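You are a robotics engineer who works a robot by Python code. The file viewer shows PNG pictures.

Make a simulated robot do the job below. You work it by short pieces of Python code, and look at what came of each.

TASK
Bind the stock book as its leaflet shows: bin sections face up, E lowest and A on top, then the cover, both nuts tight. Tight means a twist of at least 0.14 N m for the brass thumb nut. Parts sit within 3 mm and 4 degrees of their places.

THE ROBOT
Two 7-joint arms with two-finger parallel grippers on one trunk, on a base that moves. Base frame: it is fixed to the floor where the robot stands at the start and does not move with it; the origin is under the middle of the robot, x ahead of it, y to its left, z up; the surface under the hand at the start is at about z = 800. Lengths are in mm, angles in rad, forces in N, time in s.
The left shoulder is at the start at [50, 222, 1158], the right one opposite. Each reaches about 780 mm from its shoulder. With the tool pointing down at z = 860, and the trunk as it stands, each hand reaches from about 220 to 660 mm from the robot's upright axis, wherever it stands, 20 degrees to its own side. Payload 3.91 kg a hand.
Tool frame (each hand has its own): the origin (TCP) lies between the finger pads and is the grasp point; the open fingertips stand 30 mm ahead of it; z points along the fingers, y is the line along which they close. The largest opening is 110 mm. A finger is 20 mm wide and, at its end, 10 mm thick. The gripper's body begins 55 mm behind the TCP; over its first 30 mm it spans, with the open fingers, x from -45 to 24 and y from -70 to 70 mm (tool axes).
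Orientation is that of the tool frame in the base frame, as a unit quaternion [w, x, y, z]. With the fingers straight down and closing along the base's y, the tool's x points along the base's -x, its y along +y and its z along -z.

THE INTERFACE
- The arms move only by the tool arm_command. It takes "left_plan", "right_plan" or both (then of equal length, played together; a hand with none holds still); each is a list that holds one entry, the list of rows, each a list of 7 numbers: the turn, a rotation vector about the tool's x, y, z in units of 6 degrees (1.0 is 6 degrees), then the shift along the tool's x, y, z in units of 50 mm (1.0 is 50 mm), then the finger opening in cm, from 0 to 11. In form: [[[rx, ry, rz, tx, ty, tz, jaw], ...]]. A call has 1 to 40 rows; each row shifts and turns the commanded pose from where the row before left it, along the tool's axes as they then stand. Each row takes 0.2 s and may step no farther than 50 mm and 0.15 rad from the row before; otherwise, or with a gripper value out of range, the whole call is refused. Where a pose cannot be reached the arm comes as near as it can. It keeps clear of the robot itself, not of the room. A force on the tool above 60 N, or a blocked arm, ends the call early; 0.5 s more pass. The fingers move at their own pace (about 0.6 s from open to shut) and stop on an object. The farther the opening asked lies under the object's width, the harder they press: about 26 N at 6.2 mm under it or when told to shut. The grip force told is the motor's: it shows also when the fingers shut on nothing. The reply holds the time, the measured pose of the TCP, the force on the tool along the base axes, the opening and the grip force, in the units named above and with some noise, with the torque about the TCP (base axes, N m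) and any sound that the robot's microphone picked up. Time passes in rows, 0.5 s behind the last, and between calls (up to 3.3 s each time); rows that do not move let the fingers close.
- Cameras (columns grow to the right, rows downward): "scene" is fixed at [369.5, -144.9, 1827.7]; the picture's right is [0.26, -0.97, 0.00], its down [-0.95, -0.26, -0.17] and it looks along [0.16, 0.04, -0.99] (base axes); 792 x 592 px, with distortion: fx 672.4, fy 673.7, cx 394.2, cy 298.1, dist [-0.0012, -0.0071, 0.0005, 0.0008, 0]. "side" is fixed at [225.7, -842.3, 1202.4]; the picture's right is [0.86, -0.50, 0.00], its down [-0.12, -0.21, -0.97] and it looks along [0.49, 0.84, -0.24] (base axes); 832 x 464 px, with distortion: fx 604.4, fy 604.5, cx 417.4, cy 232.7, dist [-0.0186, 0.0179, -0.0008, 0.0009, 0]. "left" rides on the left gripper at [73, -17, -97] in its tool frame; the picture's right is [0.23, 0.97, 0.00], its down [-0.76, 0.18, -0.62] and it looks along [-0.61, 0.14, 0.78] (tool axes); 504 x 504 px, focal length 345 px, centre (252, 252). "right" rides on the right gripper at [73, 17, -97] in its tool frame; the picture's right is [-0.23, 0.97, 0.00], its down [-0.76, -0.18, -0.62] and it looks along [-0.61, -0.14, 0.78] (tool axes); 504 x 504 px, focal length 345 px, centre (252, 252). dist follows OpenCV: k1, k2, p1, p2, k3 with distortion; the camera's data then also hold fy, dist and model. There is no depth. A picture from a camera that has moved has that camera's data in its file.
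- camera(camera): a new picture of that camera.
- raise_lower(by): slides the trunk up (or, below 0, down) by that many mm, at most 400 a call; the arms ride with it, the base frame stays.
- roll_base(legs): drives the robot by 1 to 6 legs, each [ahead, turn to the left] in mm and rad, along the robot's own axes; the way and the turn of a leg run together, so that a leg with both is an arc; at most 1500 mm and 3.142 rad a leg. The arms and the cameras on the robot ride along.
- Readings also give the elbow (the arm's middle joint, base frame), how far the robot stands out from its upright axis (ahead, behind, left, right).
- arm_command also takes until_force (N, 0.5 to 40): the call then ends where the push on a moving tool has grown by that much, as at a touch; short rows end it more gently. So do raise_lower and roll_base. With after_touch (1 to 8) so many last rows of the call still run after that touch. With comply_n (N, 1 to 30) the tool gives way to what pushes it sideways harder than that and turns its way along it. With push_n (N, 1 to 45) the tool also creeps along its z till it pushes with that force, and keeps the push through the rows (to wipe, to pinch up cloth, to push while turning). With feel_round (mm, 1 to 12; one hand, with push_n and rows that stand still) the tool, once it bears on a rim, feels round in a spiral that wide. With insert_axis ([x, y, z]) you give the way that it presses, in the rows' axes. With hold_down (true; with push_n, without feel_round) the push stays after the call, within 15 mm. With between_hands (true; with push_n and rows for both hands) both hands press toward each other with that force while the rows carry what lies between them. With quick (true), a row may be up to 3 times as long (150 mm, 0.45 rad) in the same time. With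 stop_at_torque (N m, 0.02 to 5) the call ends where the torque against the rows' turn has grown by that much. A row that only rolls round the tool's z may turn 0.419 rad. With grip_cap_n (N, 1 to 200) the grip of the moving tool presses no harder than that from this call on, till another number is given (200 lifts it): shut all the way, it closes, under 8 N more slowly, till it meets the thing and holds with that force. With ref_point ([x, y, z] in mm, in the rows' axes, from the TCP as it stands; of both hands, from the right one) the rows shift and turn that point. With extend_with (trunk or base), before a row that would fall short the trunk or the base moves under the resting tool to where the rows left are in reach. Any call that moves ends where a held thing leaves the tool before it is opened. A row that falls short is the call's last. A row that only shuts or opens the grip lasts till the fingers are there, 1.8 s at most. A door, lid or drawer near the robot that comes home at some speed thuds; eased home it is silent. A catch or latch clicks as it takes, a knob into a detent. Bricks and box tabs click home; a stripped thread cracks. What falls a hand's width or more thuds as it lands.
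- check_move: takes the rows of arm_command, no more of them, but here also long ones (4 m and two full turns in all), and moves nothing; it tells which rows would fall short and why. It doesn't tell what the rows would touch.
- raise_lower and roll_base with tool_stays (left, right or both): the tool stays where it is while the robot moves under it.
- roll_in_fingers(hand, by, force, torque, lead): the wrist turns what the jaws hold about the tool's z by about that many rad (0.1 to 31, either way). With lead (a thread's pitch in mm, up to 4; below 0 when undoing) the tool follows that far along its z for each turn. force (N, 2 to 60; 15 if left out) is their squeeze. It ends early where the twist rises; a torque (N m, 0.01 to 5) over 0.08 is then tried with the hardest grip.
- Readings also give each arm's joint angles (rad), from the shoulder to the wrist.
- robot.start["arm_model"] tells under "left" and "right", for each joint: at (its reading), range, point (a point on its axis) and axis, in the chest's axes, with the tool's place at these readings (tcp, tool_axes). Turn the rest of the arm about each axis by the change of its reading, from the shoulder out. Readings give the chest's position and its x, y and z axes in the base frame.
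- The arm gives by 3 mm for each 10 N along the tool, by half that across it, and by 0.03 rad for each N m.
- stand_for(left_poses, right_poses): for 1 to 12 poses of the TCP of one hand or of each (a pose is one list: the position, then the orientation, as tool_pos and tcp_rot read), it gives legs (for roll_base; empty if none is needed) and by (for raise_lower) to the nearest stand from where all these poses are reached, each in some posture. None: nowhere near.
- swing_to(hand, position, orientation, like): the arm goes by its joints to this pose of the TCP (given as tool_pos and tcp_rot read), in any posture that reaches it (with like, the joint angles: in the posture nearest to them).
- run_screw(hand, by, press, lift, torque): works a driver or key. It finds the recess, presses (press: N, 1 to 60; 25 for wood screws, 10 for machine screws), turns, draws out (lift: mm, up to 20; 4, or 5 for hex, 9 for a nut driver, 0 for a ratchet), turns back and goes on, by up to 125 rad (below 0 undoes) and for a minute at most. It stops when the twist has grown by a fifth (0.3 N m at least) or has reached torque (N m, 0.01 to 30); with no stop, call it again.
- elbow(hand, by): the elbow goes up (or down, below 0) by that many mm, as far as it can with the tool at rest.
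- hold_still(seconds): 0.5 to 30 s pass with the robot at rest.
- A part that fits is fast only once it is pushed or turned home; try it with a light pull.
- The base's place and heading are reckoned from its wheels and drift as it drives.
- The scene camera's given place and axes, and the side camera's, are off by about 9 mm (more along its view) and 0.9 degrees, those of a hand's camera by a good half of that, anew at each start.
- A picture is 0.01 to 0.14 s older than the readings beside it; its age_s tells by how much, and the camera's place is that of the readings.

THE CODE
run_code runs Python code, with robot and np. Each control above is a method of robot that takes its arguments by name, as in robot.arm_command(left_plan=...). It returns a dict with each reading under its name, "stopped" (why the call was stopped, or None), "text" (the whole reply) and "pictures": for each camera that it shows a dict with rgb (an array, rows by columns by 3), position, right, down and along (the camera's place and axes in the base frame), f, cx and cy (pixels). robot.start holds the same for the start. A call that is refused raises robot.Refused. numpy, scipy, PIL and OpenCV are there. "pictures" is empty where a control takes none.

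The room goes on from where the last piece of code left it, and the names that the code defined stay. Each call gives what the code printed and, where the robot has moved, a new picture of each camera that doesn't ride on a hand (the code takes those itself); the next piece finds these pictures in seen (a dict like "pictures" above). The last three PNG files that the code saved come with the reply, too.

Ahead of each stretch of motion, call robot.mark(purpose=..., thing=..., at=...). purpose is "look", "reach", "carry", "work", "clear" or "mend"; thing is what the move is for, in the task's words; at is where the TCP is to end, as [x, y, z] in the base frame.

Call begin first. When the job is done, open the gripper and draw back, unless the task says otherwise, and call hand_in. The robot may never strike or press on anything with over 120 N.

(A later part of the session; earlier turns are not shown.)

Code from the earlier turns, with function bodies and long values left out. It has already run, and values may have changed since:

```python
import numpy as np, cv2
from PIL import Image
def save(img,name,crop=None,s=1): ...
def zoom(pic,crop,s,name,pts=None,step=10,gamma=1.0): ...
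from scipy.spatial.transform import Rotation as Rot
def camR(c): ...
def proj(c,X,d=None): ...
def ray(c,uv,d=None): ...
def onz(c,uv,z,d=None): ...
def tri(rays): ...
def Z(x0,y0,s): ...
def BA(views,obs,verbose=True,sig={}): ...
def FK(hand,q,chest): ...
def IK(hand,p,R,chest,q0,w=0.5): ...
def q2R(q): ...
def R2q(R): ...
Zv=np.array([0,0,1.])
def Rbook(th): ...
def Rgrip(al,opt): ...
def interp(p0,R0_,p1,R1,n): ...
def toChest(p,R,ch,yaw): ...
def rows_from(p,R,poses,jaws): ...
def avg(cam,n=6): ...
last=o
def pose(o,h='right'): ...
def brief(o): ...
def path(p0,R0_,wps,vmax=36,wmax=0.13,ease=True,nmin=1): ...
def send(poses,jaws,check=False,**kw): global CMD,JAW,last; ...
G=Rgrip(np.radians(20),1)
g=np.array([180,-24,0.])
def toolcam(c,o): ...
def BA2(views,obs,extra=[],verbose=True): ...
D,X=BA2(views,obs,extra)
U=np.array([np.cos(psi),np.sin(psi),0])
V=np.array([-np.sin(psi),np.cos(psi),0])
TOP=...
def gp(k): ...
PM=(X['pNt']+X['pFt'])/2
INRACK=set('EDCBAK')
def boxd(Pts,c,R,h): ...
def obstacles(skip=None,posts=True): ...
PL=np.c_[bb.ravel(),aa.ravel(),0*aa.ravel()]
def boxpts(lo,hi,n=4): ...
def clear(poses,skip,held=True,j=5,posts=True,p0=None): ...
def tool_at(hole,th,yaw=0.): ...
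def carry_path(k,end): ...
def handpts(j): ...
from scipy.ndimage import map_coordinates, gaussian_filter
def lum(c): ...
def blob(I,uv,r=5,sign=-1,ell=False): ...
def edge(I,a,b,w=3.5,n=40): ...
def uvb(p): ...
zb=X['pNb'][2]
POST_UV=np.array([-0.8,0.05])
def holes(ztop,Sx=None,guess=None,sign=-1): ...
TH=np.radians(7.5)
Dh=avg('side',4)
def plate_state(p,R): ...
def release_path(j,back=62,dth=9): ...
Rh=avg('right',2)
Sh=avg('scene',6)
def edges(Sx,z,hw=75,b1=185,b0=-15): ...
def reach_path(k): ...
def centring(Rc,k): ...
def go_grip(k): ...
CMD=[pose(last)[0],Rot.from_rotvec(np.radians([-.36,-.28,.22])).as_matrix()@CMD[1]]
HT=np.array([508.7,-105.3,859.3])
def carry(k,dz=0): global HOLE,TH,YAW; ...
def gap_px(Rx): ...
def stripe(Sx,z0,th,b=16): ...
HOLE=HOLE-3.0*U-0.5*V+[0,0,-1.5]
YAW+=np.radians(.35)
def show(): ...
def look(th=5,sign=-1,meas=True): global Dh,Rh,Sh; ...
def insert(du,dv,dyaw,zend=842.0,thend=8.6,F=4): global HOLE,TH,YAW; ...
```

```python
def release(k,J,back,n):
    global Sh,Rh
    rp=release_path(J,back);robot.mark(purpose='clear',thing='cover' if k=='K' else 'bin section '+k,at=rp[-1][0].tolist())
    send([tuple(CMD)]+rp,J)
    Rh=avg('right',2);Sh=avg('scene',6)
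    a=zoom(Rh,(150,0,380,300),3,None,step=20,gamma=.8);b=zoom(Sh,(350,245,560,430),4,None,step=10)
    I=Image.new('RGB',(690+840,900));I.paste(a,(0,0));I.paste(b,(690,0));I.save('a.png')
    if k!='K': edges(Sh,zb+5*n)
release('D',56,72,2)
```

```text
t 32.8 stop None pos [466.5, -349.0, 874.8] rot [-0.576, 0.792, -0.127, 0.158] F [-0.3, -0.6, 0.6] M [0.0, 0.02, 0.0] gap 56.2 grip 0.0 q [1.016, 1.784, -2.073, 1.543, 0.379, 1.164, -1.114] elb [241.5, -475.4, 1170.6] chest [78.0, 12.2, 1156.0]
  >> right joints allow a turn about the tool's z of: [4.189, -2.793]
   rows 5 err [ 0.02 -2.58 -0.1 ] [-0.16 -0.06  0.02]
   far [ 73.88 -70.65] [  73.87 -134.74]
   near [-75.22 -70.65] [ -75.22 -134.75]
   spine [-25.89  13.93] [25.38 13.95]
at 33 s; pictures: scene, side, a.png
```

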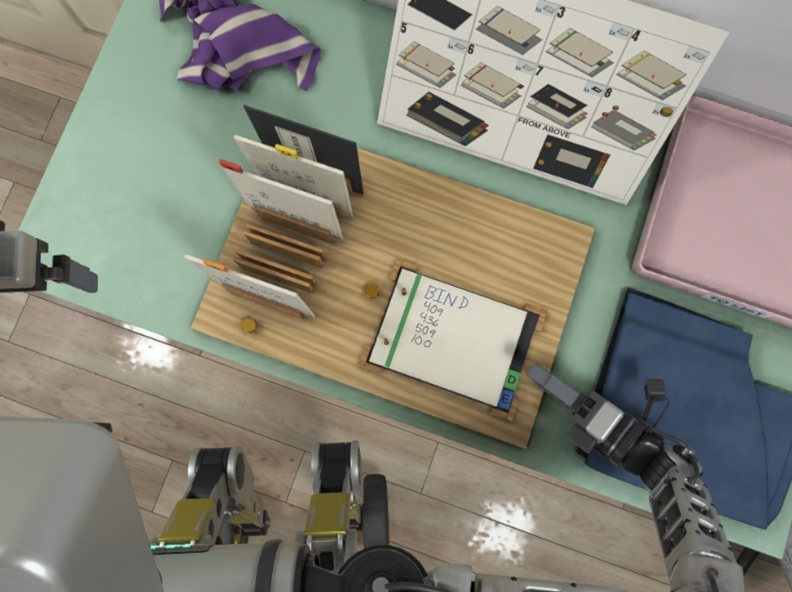

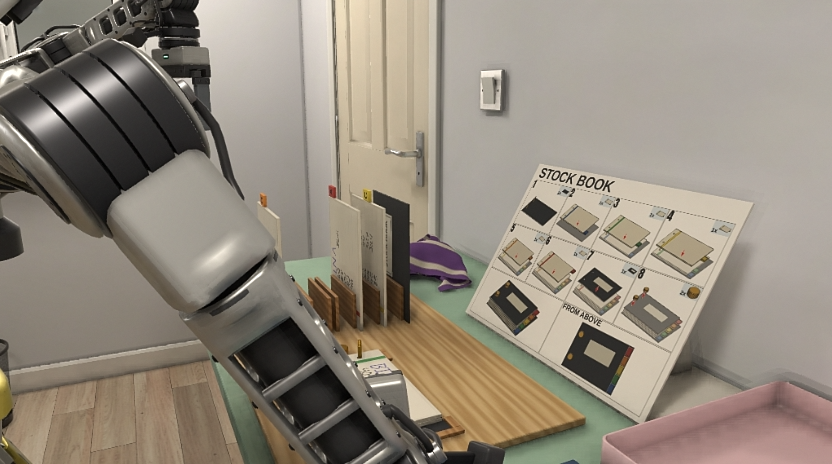

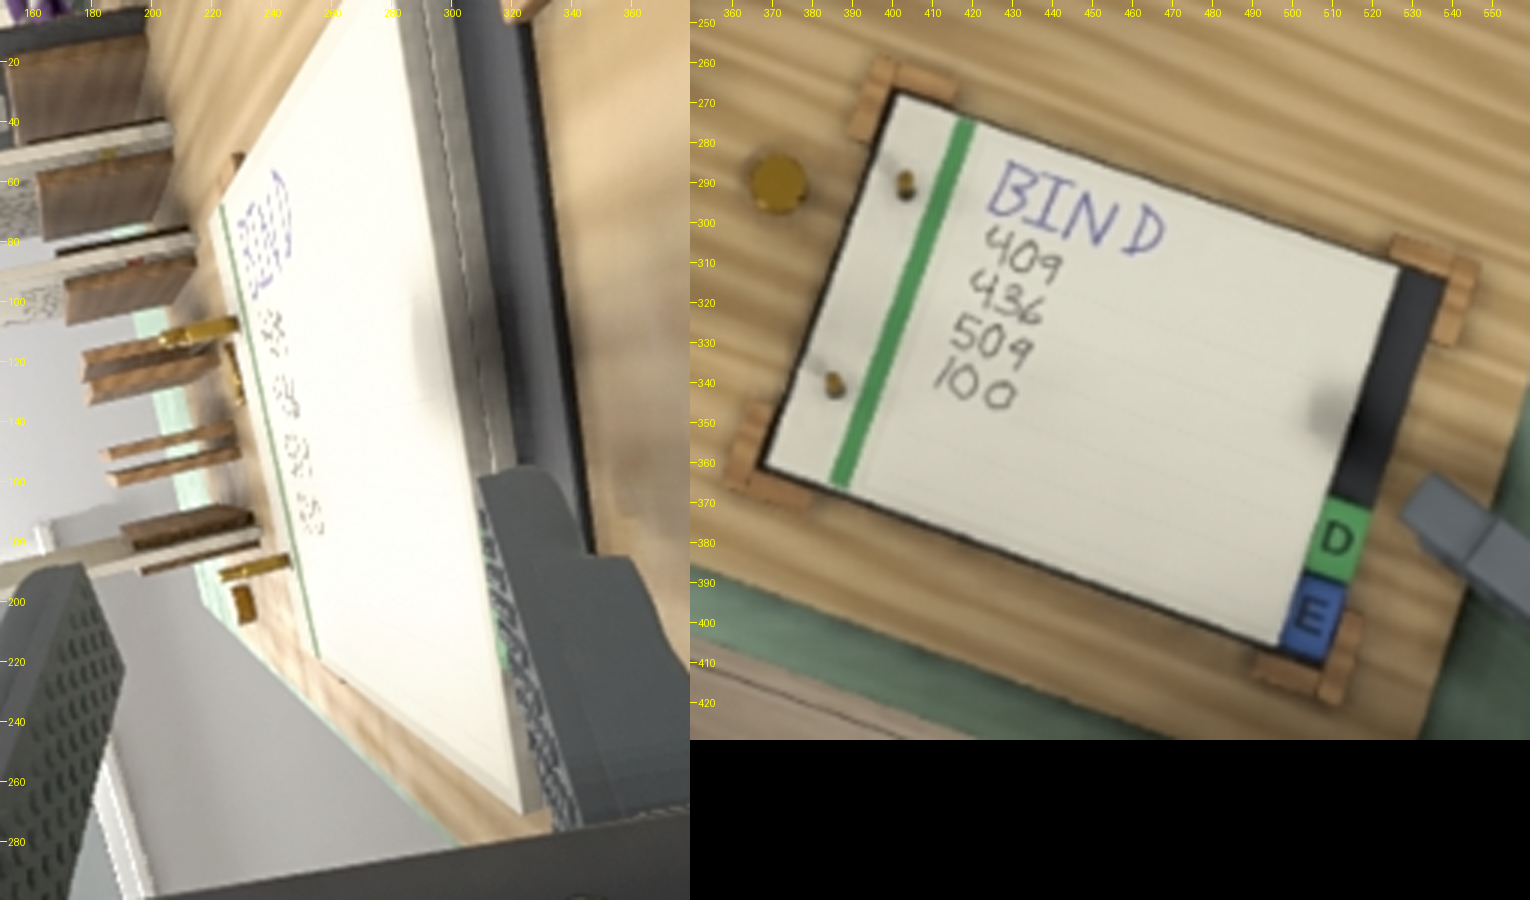

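```python
def gp(k): return TOP[k]-24*V-5*Zv+1.1*U
B=obstacles('C');print(min(min(boxd(p_+handpts(30)@R_.T,*b).min() for b in B.values()) for p_,R_ in reach_path('C')))
Rc=go_grip('C');centring(Rc,'C')
```

```text
8.939221990345615
t 36.7 stop None pos [646.7, 51.0, 1003.2] rot [-0.119, 0.721, 0.671, 0.126] F [0.5, -0.4, -0.8] M [-0.01, 0.02, 0.0] gap 30.7 grip 0.0 q [1.344, 0.562, -1.119, 1.354, -1.679, 1.531, -0.459] elb [482.5, -243.6, 1109.1] chest [78.5, 12.9, 1160.0]
  >> right joints allow a turn about the tool's z of: [3.491, -2.443]
   rows 18 err [-0.69  1.51 -2.21] [-0.03  0.15  0.01]
  edge in tool frame [[63.1, 0.8, 13.6], [53.1, 0.9, 10.0], [42.4, 0.8, 6.1]]
at 37 s; pictures: scene, side, a.png
```

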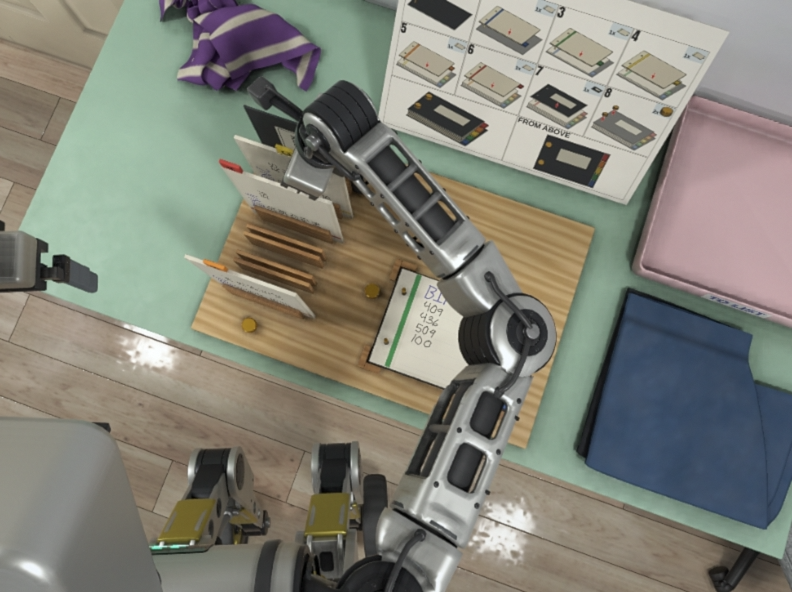

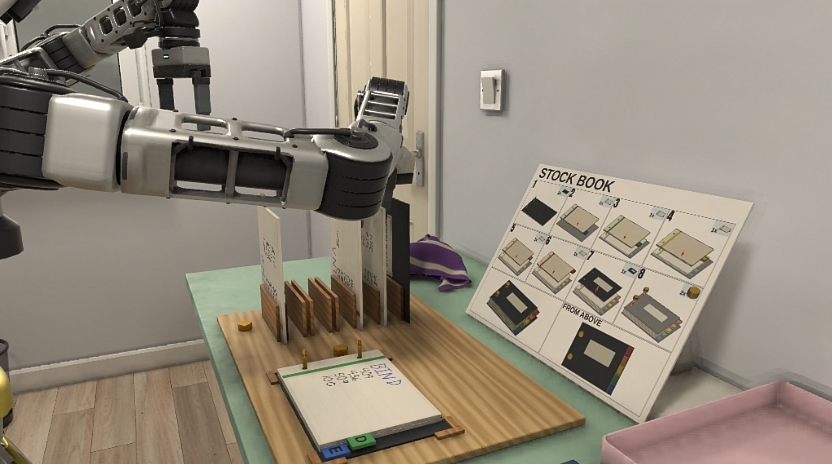

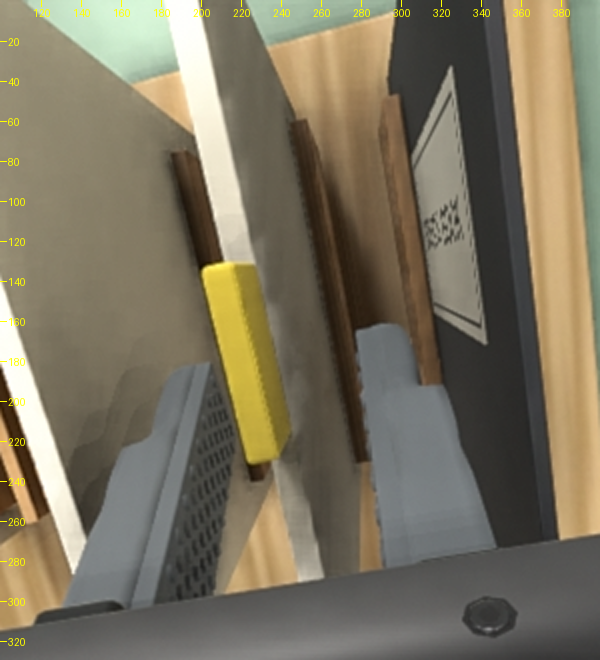

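```python
HT=HT-3.0*U-1.0*V
def carry(k,dz=0,dv=0):
    global HOLE,YAW,TH
    p,R=pose(last);d=p-gp(k);db=d[2]-0.1;da=d@V+1.2
    HOLE=HT+da*U-db*V+dv*V+[0,0,dz];YAW=np.radians(.3);TH=np.radians(7.5);print('grip offset',da,db)
    end=tool_at(HOLE,TH,YAW);cp=carry_path(k,end)
    cp=cp[:-1]+[(end[0]+(cp[-2][0]-end[0])*.25,Rot.from_rotvec(Rot.from_matrix(cp[-2][1]@end[1].T).as_rotvec()*.25).as_matrix()@end[1]),end]
    B=obstacles(k);mn=min(min(boxd(p_+(PL-g)@(R_@G.T).T,*b).min()-2.5 for b in B.values()) for p_,R_ in cp[1:-3]);print('least clearance',mn);assert mn>12
    robot.mark(purpose='carry',thing='cover' if k=='K' else 'bin section '+k,at=end[0].tolist())
    send(cp,0,check=True);INRACK.discard(k)
    print('meas',plate_state(*pose(last)))
send([tuple(CMD)],0)
assert 3.5<last['right_finger_gap']<5.5 and abs(last['right_force'][0])<4
carry('C');m,yw=look();stripe(Sh,858.8,TH)
```

```text
t 37.6 stop None pos [647.8, 51.6, 1003.0] rot [-0.118, 0.721, 0.671, 0.127] F [0.2, 0.4, 0.8] M [-0.01, 0.0, -0.02] gap 4.5 grip 26.6 q [1.344, 0.562, -1.119, 1.354, -1.679, 1.531, -0.457] elb [482.5, -243.6, 1109.1] chest [78.6, 12.9, 1159.9]
  >> right_mean force: [0.23, 0.03, 0.08]
  >> right joints allow a turn about the tool's z of: [3.491, -2.443]
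   rows 1 err [ 0.41  2.11 -2.41] [-0.04 -0.01 -0.02]
grip offset 3.3361191398091092 -2.511808083900496
least clearance 27.956672714981938
t 42.6 stop None pos [473.7, -283.0, 882.6] rot [-0.643, 0.737, -0.139, 0.153] F [0.6, 0.3, -1.5] M [-0.1, 0.0, -0.04] gap 4.5 grip 25.6 q [0.909, 1.7, -2.004, 1.682, 0.569, 1.145, -1.229] elb [263.4, -473.5, 1162.7] chest [78.5, 11.9, 1156.0]
  >> right joints allow a turn about the tool's z of: [4.189, -1.745]
   rows 23 err [ 0.33 -2.71 -0.19] [-0.21 -0.04 -0.09]
meas (array([ 509.77, -106.67,  858.48]), np.float64(7.7088076194154525), np.float64(0.20931292034767288), np.float64(0.05612171099897331))
ztop 859.678574655325
  hole [ 385.5   339.59    2.11    1.18  202.71 -181.72] [-41.29  -1.3 ]
  hole [ 403.41  288.62    1.98    1.18  206.98 -190.84] [37.87 -0.89]
  off [-0.91 -1.14] yaw deg 0.21434969211224403 spacing 79.16110663540738
  stripe v -13.69 yaw deg 0.32
at 43 s; pictures: scene, side, a.png
```

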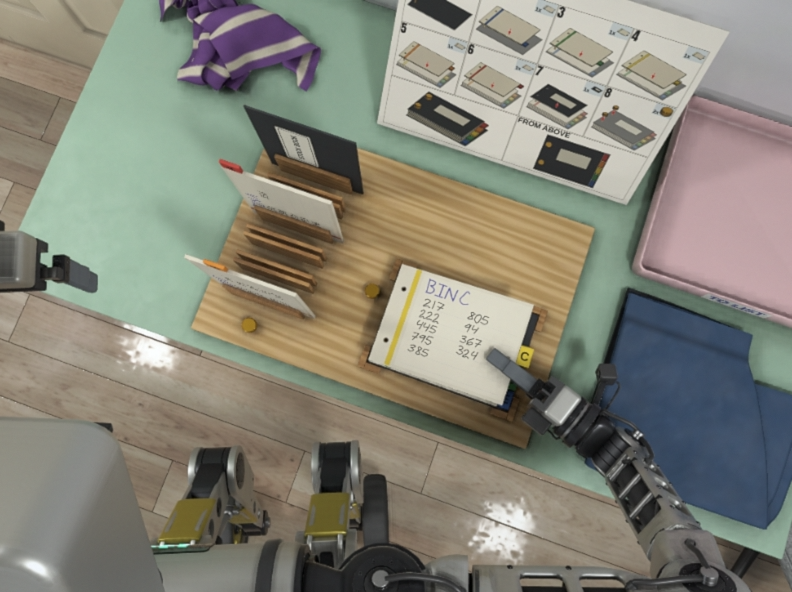

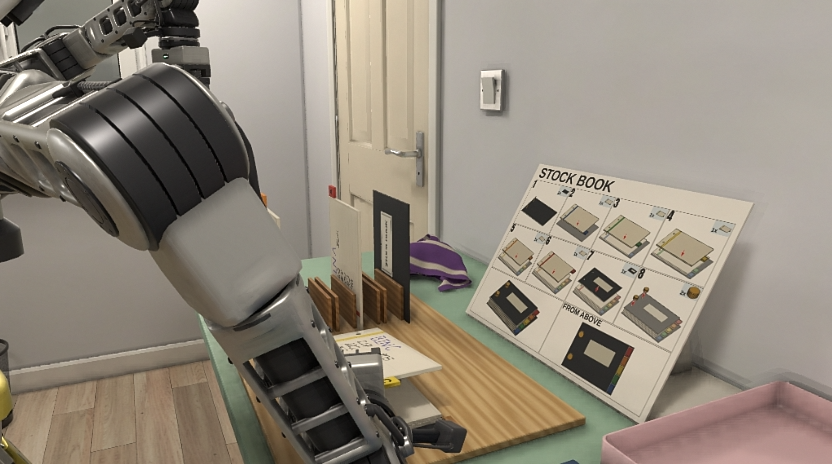

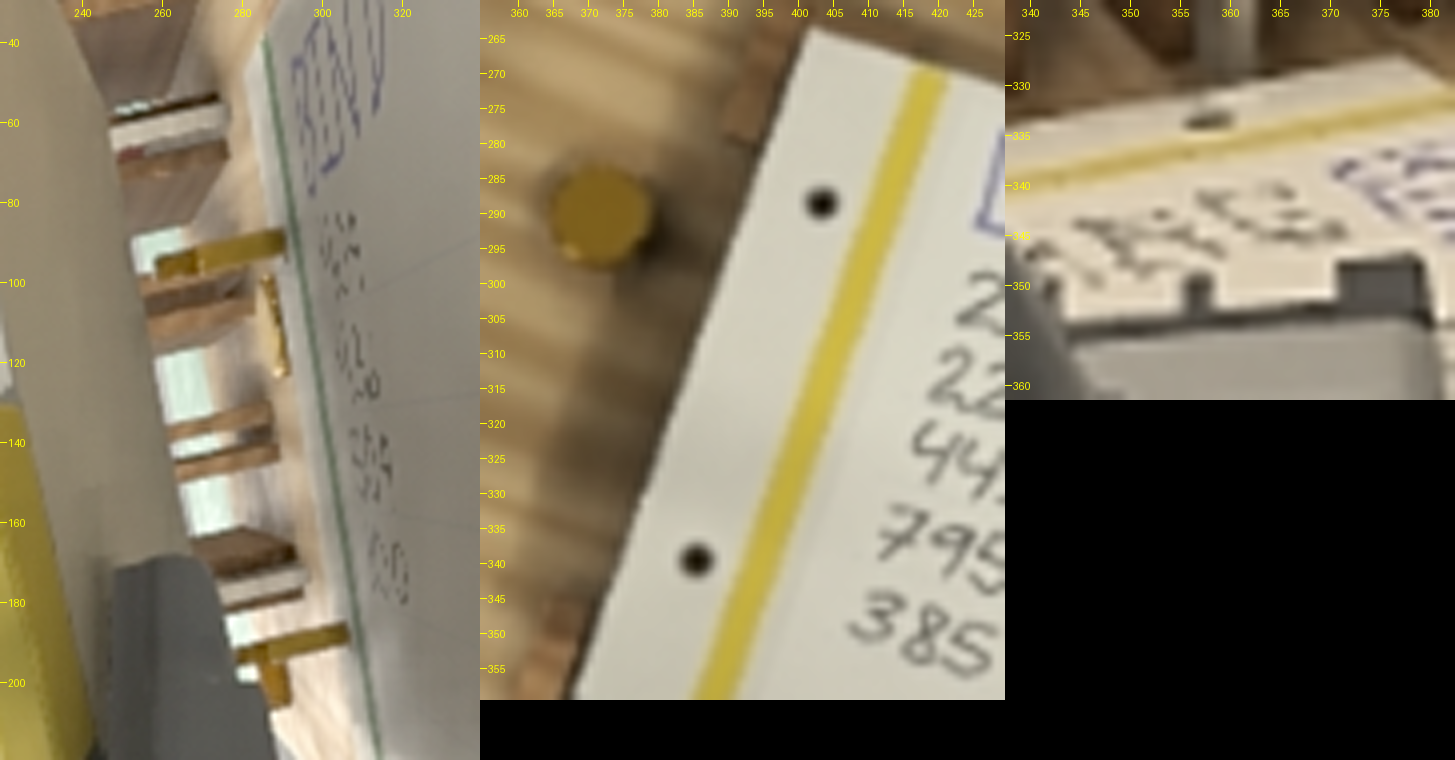

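```python
insert(1.1,0.65,-0.2);look(meas=False)
```

```text
t 43.8 stop None pos [476.2, -280.8, 870.3] rot [-0.64, 0.74, -0.14, 0.152] F [-1.7, -1.1, 0.1] M [0.17, 0.02, 0.28] gap 4.5 grip 25.8 q [0.899, 1.662, -2.016, 1.649, 0.588, 1.15, -1.25] elb [272.3, -471.4, 1154.4] chest [78.2, 11.9, 1156.0]
  >> right joints allow a turn about the tool's z of: [4.189, -1.745]
   rows 4 err [ 2.27 -1.69  0.56] [0.44 0.14 0.09]
meas (array([ 512.21, -104.67,  844.66]), np.float64(8.16645227433916), np.float64(0.1932600427139438), np.float64(-0.17190449285103368))
at 44 s; pictures: scene, side, a.png
```

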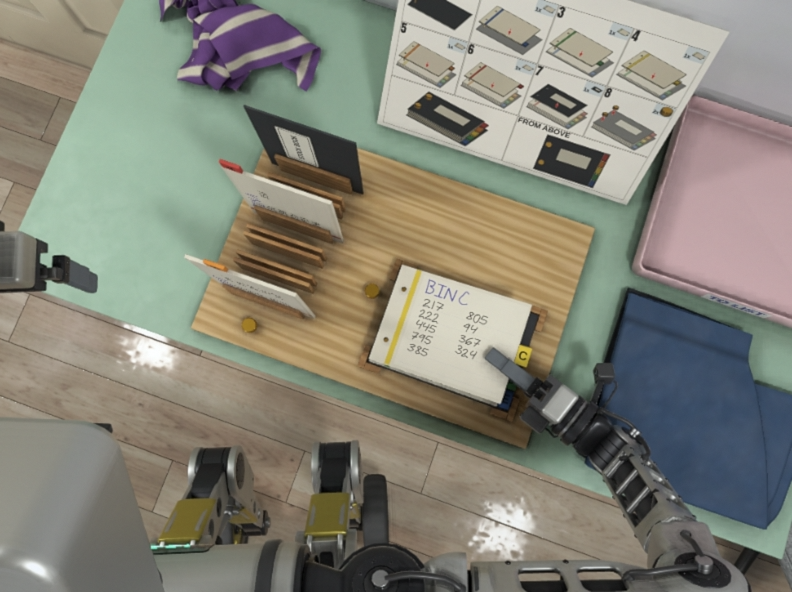

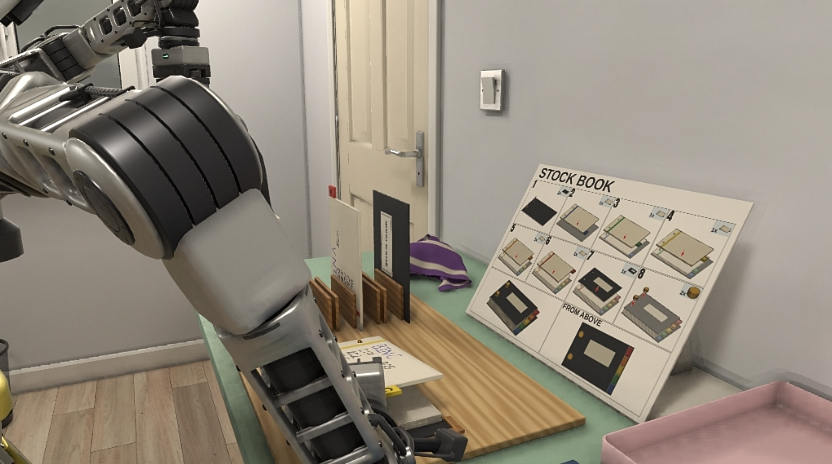

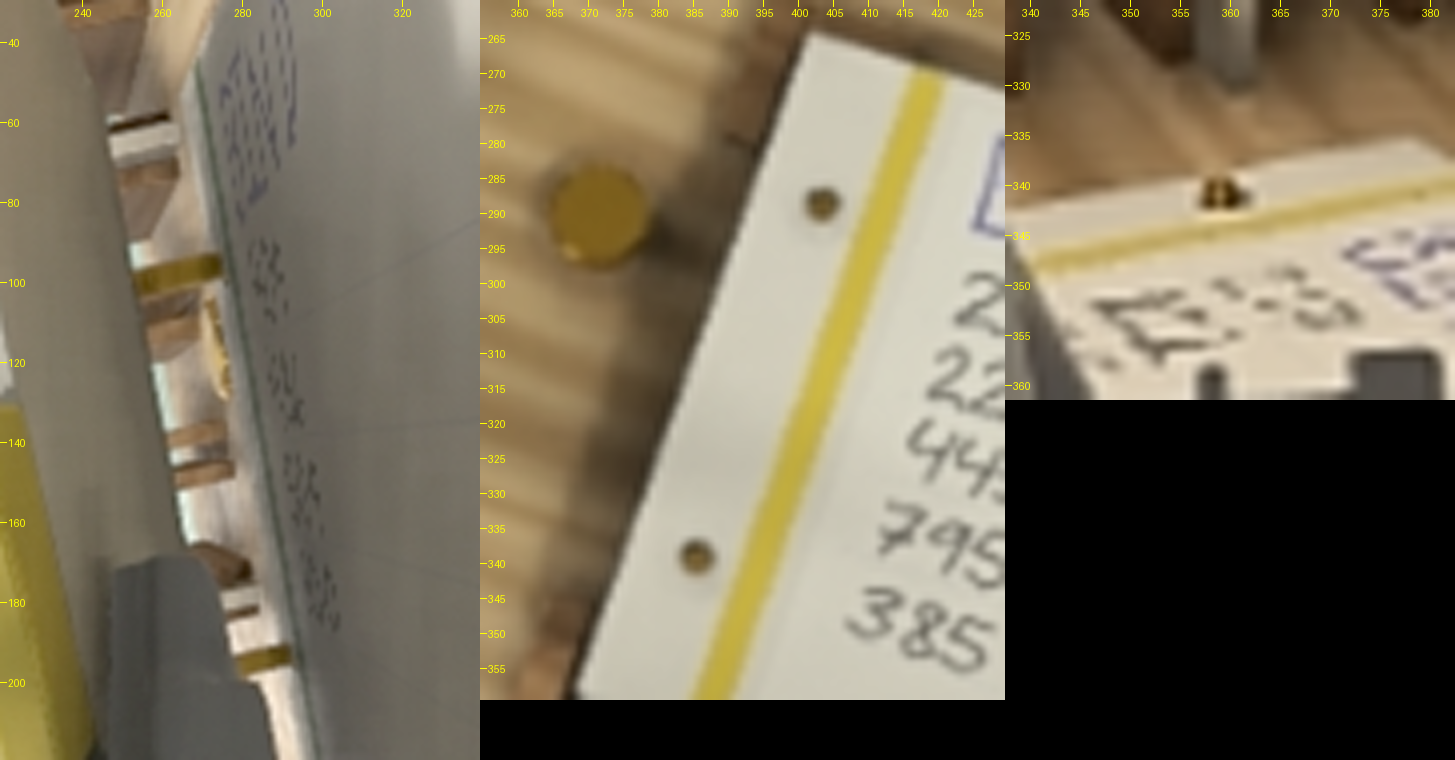

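```python
release('C',47,70,3)
```

```text
t 45.7 stop None pos [471.0, -345.3, 873.7] rot [-0.575, 0.791, -0.132, 0.16] F [-0.3, 0.2, -0.1] M [0.03, -0.03, 0.01] gap 46.3 grip 0.0 q [0.984, 1.768, -2.047, 1.543, 0.405, 1.148, -1.121] elb [247.8, -477.2, 1175.7] chest [77.9, 11.9, 1157.9]
  >> right joints allow a turn about the tool's z of: [4.189, -2.793]
   rows 5 err [ 1.64 -2.47 -0.16] [-0.11  0.16 -0.16]
   far [ 75.09 -70.65] [  75.07 -134.76]
   near [-75.09 -70.66] [ -75.09 -134.76]
   spine [-25.9   13.95] [25.38 13.95]
at 46 s; pictures: scene, side, a.png
```

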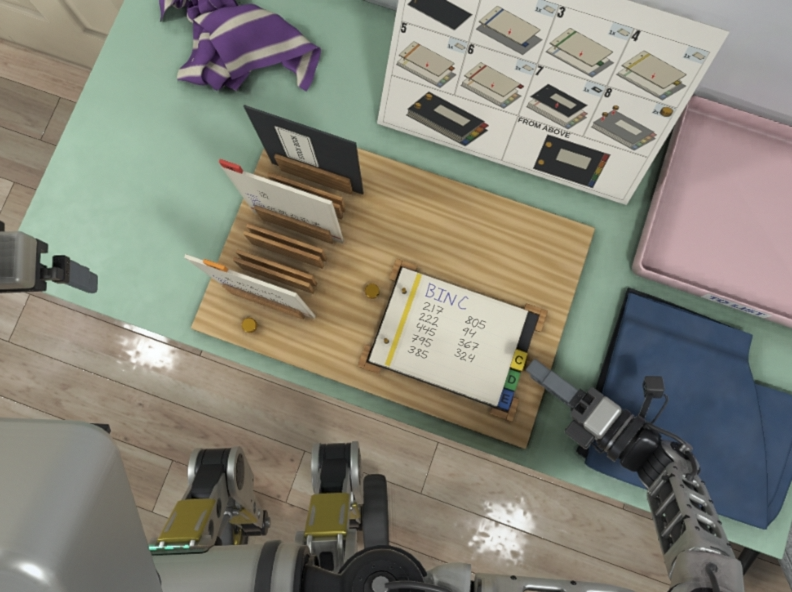

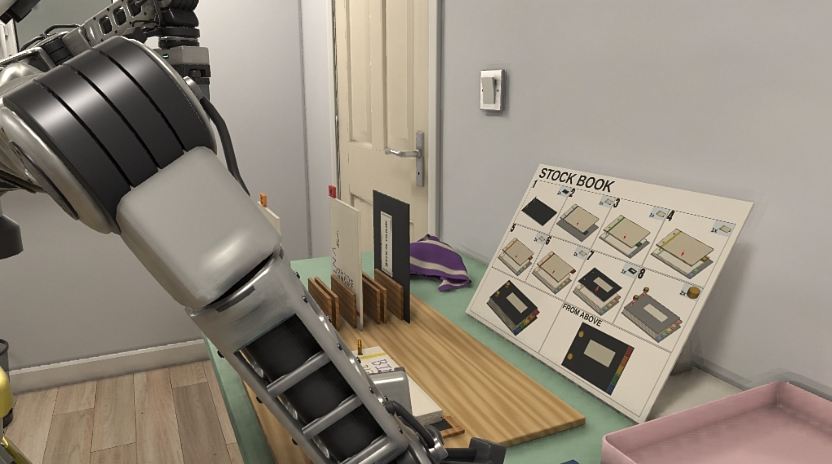

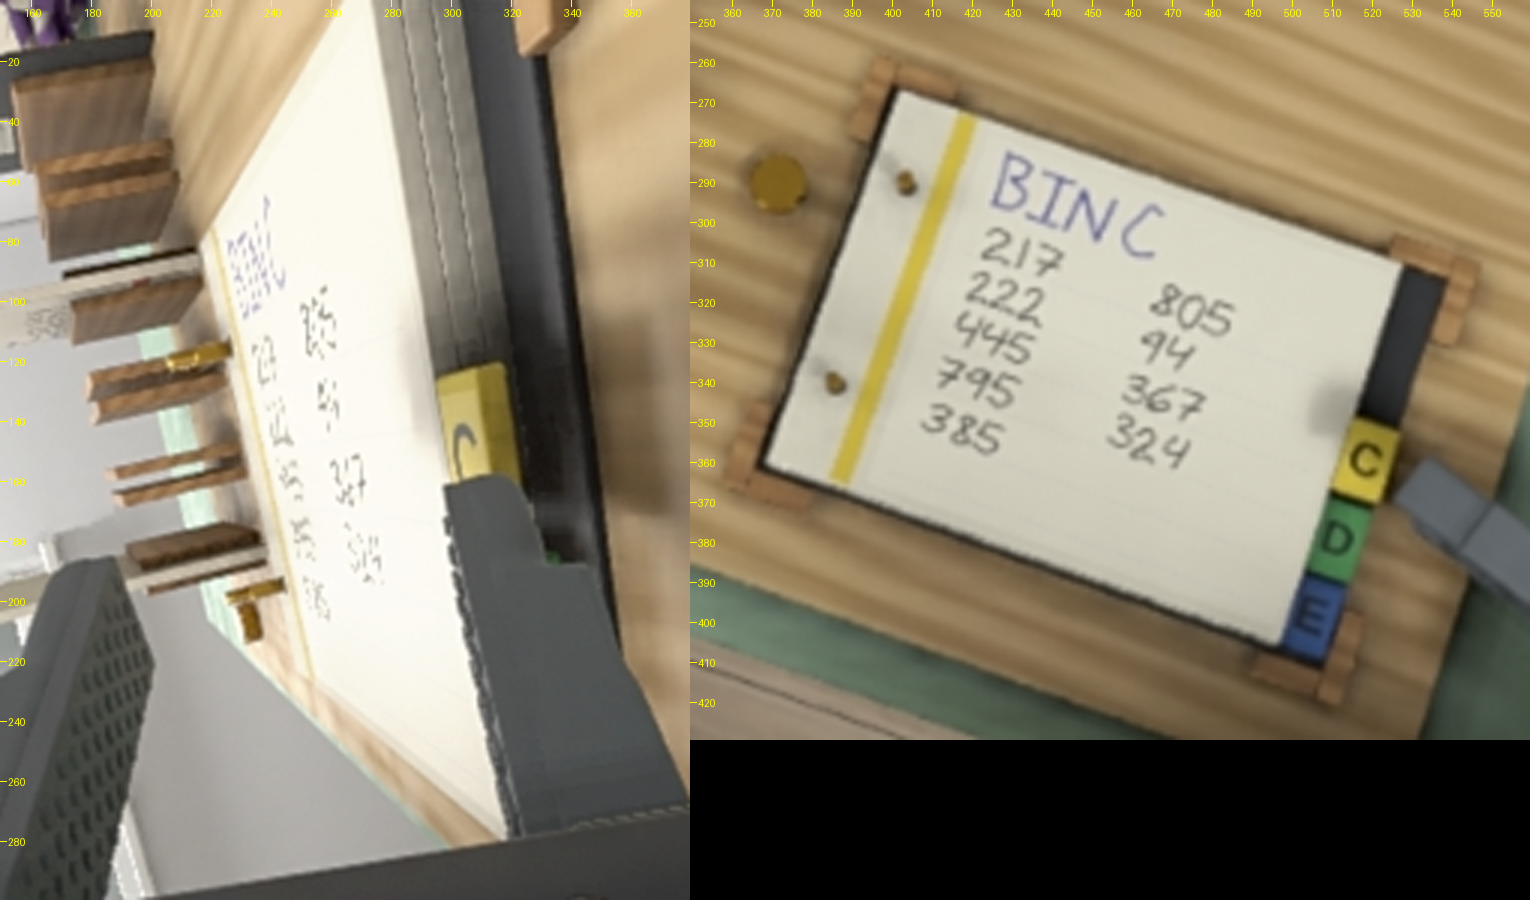

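```python
def gp(k): return TOP[k]-24*V-5*Zv+1.1*U
B=obstacles('B');print(min(min(boxd(p_+handpts(30)@R_.T,*b).min() for b in B.values()) for p_,R_ in reach_path('B')))
Rc=go_grip('B');centring(Rc,'B')
```

```text
21.084486287461054
t 49.7 stop None pos [483.6, 62.3, 1003.2] rot [-0.117, 0.723, 0.669, 0.127] F [-0.4, -0.2, 0.1] M [0.01, 0.0, -0.02] gap 30.4 grip 0.0 q [1.19, 0.642, -1.033, 2.046, -1.754, 1.627, 0.099] elb [467.1, -270.1, 1071.8] chest [77.4, 12.6, 1155.6]
  >> right joints allow a turn about the tool's z of: [2.967, -3.142]
   rows 18 err [ 2.56  0.65 -2.26] [-0.12 -0.03 -0.35]
  edge in tool frame [[65.6, -10.7, 14.4], [56.4, -14.3, 11.1], [44.8, -10.5, 6.9]]
at 50 s; pictures: scene, side, a.png
```

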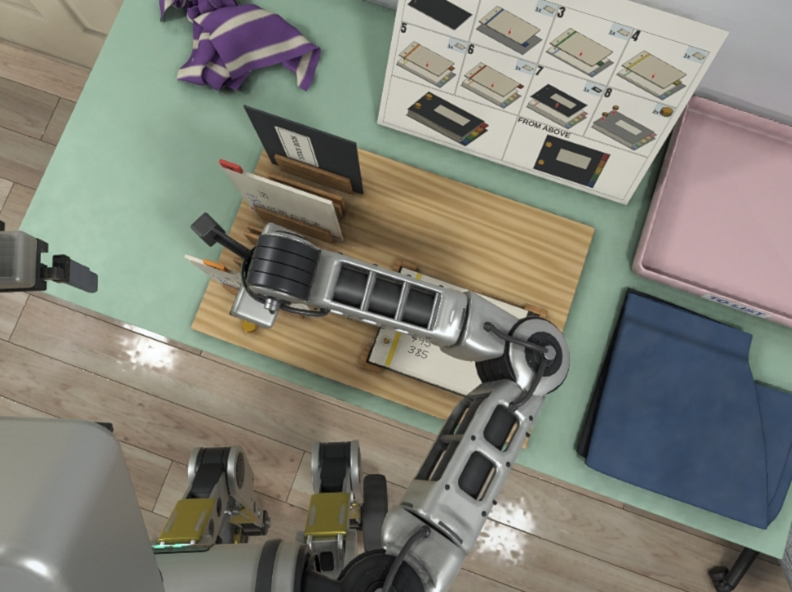

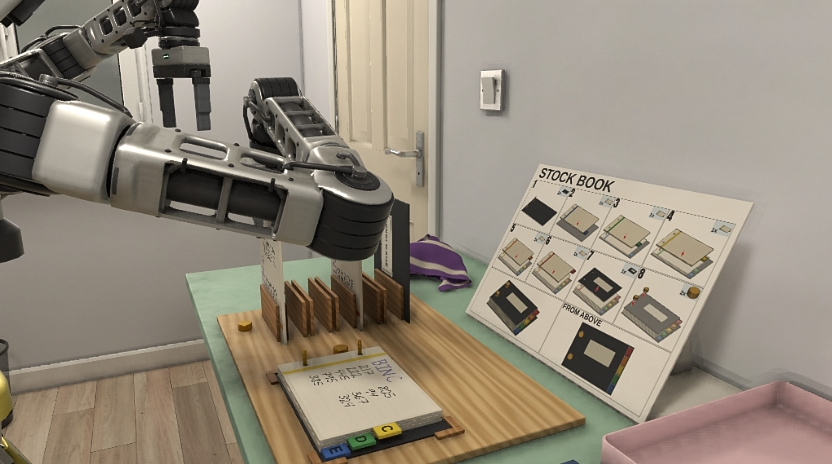

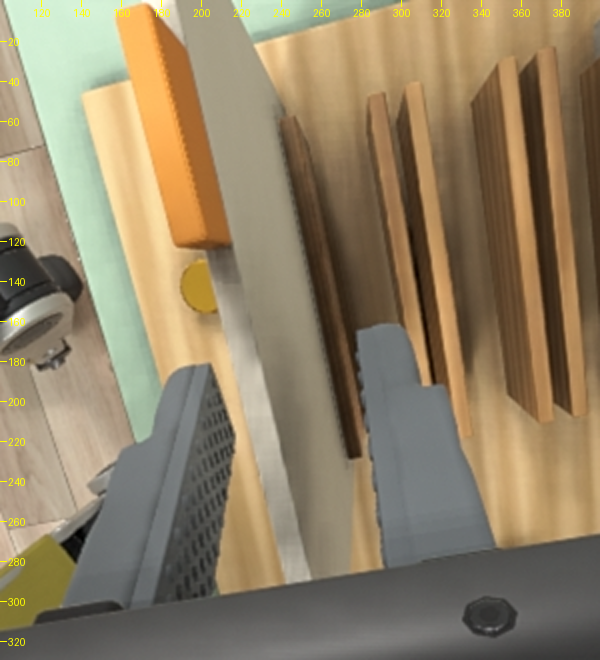

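```python
t_=(CMD[0]-2.0*U,CMD[1]);send([t_,t_],[30,0])
assert 3.5<last['right_finger_gap']<5.5 and abs(last['right_force'][0])<4
HT=HT+0.6*V
carry('B');m,yw=look();stripe(Sh,858.8,TH)
```

```text
t 50.4 stop None pos [480.1, 60.8, 1005.5] rot [-0.117, 0.722, 0.67, 0.127] F [0.8, 0.1, 1.2] M [-0.02, -0.07, 0.0] gap 4.6 grip 25.7 q [1.19, 0.646, -1.031, 2.059, -1.751, 1.63, 0.11] elb [464.4, -270.7, 1070.3] chest [77.4, 12.6, 1155.6]
  >> right joints allow a turn about the tool's z of: [2.967, -3.142]
   rows 2 err [ 1.06 -0.99  0.04] [-0.12 -0.06 -0.19]
grip offset 0.2883599459486572 -0.055408427284965006
least clearance 28.453856240300738
t 55.5 stop None pos [472.2, -282.2, 881.5] rot [-0.642, 0.739, -0.14, 0.153] F [0.5, 0.9, -1.5] M [-0.07, 0.03, 0.0] gap 4.6 grip 25.8 q [0.944, 1.698, -2.037, 1.674, 0.559, 1.147, -1.222] elb [264.4, -476.7, 1161.0] chest [77.4, 12.5, 1157.6]
  >> right joints allow a turn about the tool's z of: [4.189, -1.745]
   rows 23 err [ 2.   -0.27 -1.29] [-0.43  0.08 -0.16]
meas (array([ 508.43, -106.  ,  856.64]), np.float64(7.931055899937573), np.float64(0.1392101660430285), np.float64(-0.053555661281117814))
ztop 857.8409129696108
  hole [ 385.89  338.85    2.11    1.2   204.39 -173.48] [-39.93  -1.37]
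  hole [ 403.75  287.86    1.95    1.18  209.65 -174.78] [39.42 -0.89]
  off [ 0.55 -1.18] yaw deg 0.27035923208088825 spacing 79.35140779978809
  stripe v -13.91 yaw deg 0.3
at 55 s; pictures: scene, side, a.png
```

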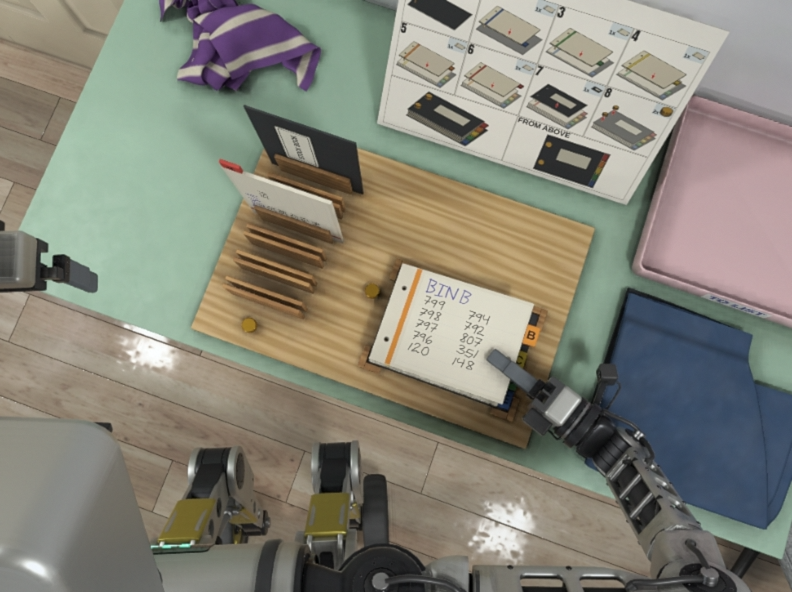

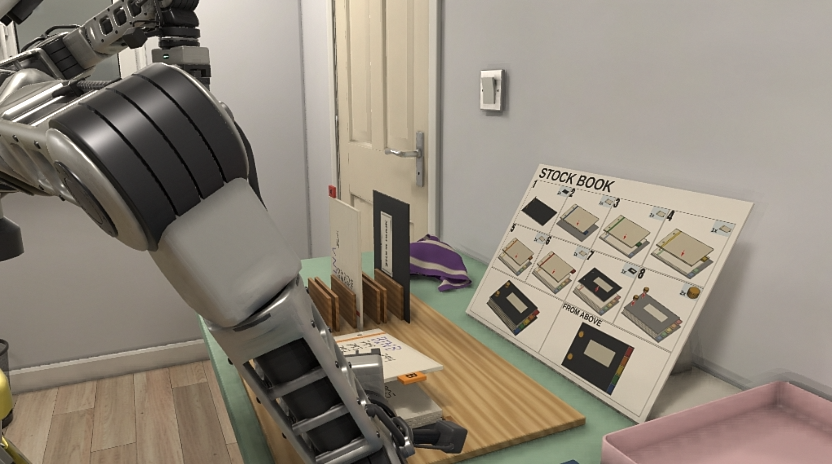

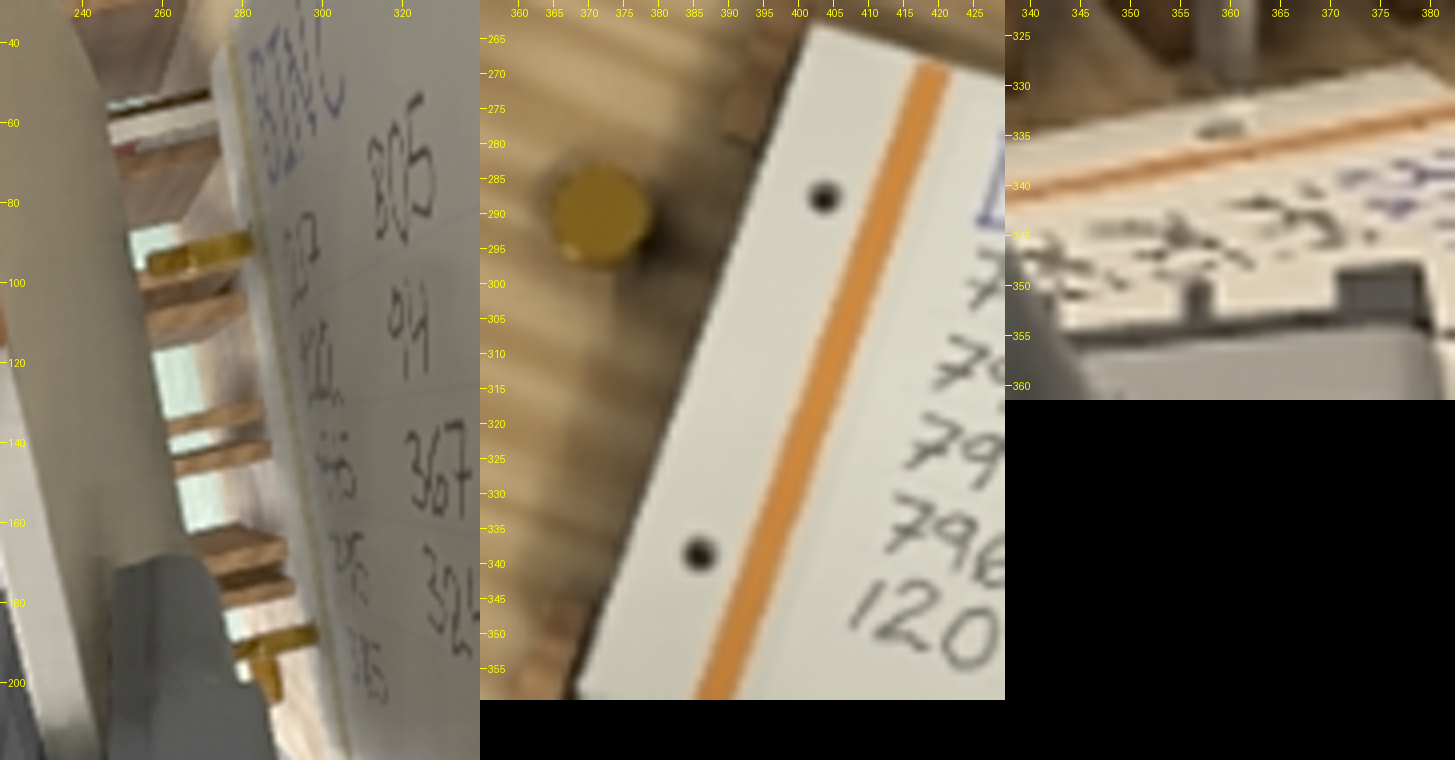

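```python
insert(-1.0,0.95,-0.2);look(meas=False)
```

```text
t 56.9 stop None pos [468.4, -280.7, 872.0] rot [-0.637, 0.741, -0.142, 0.159] F [1.2, -0.5, 0.4] M [0.14, 0.07, -0.16] gap 4.6 grip 25.7 q [0.93, 1.679, -2.059, 1.676, 0.595, 1.14, -1.278] elb [266.7, -472.3, 1156.0] chest [77.4, 12.5, 1157.6]
  >> right joints allow a turn about the tool's z of: [4.189, -1.745]
   rows 4 err [-0.28 -0.4   0.42] [ 0.04 -0.24 -0.63]
meas (array([ 506.79, -105.22,  845.36]), np.float64(8.542081593445621), np.float64(-0.5256399033313112), np.float64(0.23850442296310592))
at 57 s; pictures: scene, side, a.png
```

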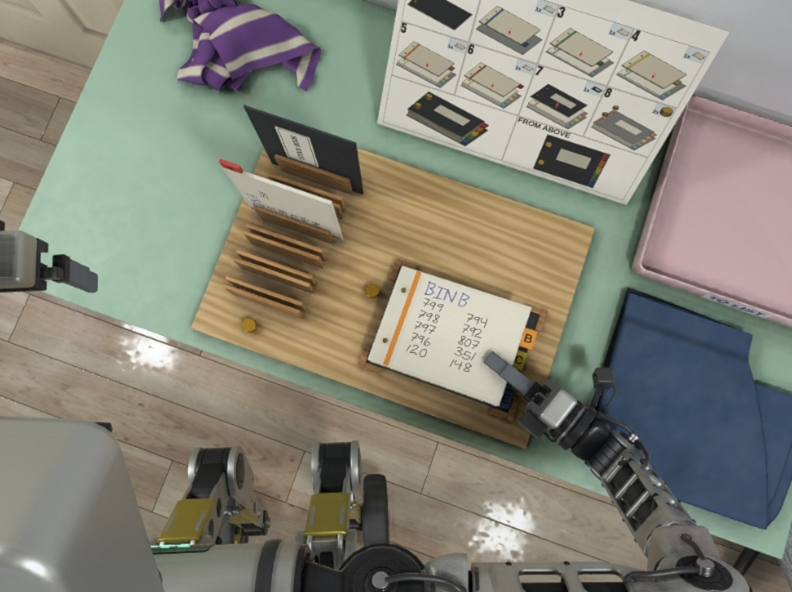

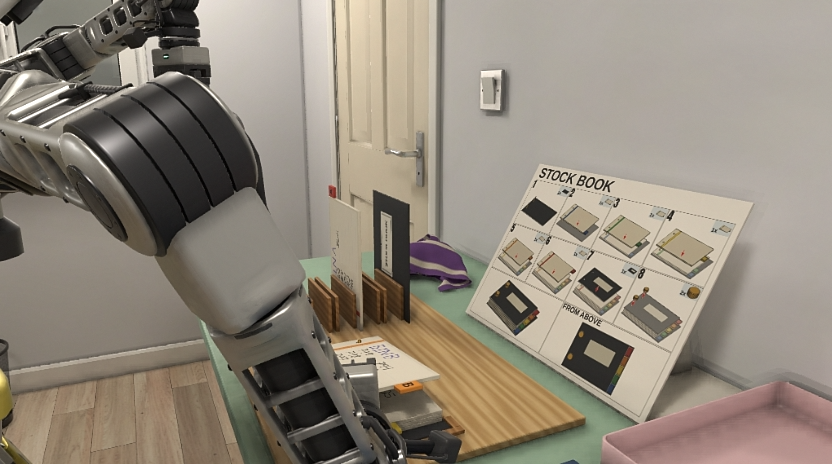

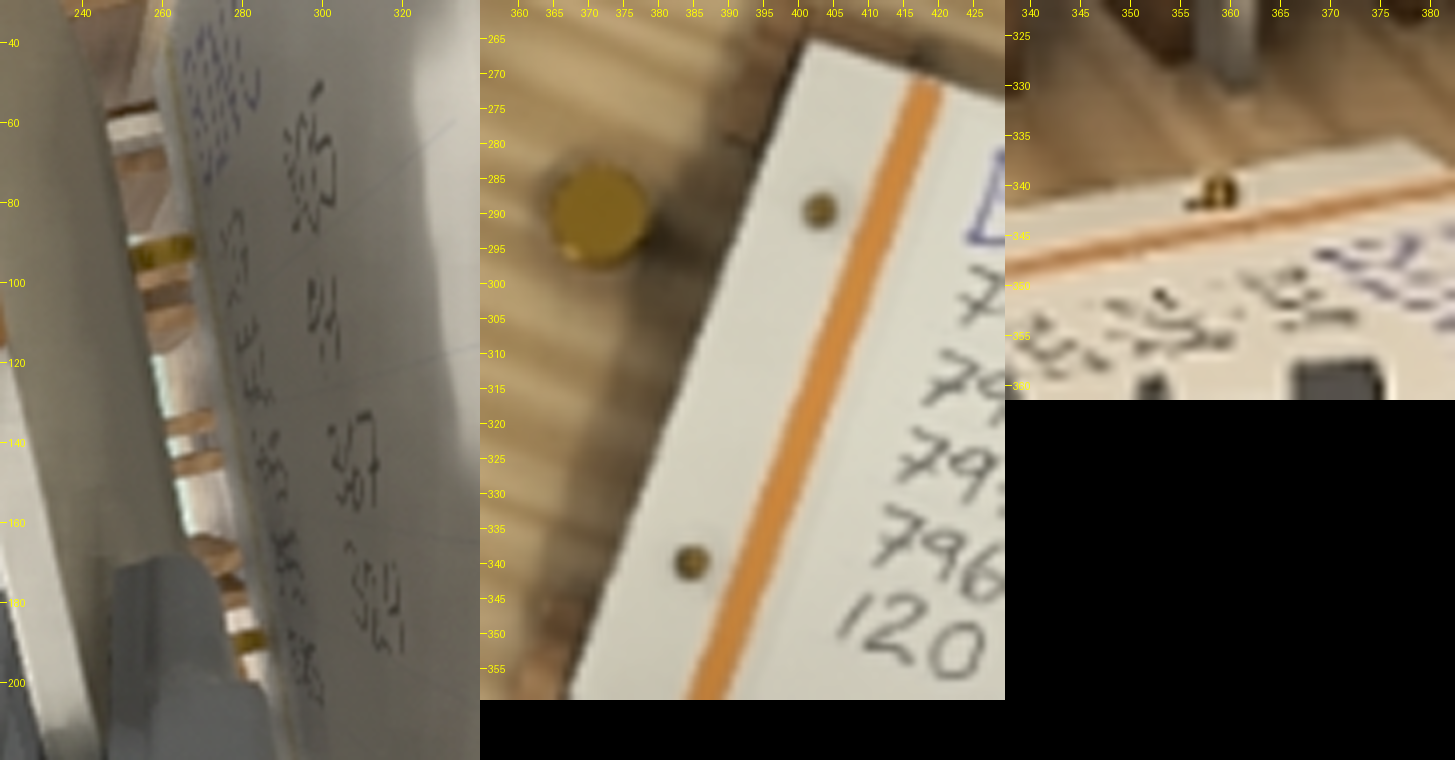

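```python
release('B',40,56,4)
```

```text
t 58.5 stop None pos [467.5, -331.4, 875.0] rot [-0.575, 0.792, -0.128, 0.161] F [0.0, 0.0, 0.1] M [-0.02, -0.03, 0.01] gap 39.7 grip 0.0 q [0.958, 1.792, -2.014, 1.618, 0.407, 1.1, -1.143] elb [242.1, -474.6, 1175.4] chest [77.5, 12.7, 1156.3]
  >> right joints allow a turn about the tool's z of: [4.189, -2.793]
   rows 5 err [ 2.42 -0.82 -0.82] [-0.27 -0.18  0.15]
   far [ 74.2  -70.65] [  74.22 -134.75]
   near [-75.56 -70.65] [ -75.52 -134.75]
   spine [-25.9   13.91] [25.38 13.94]
at 59 s; pictures: scene, side, a.png
```

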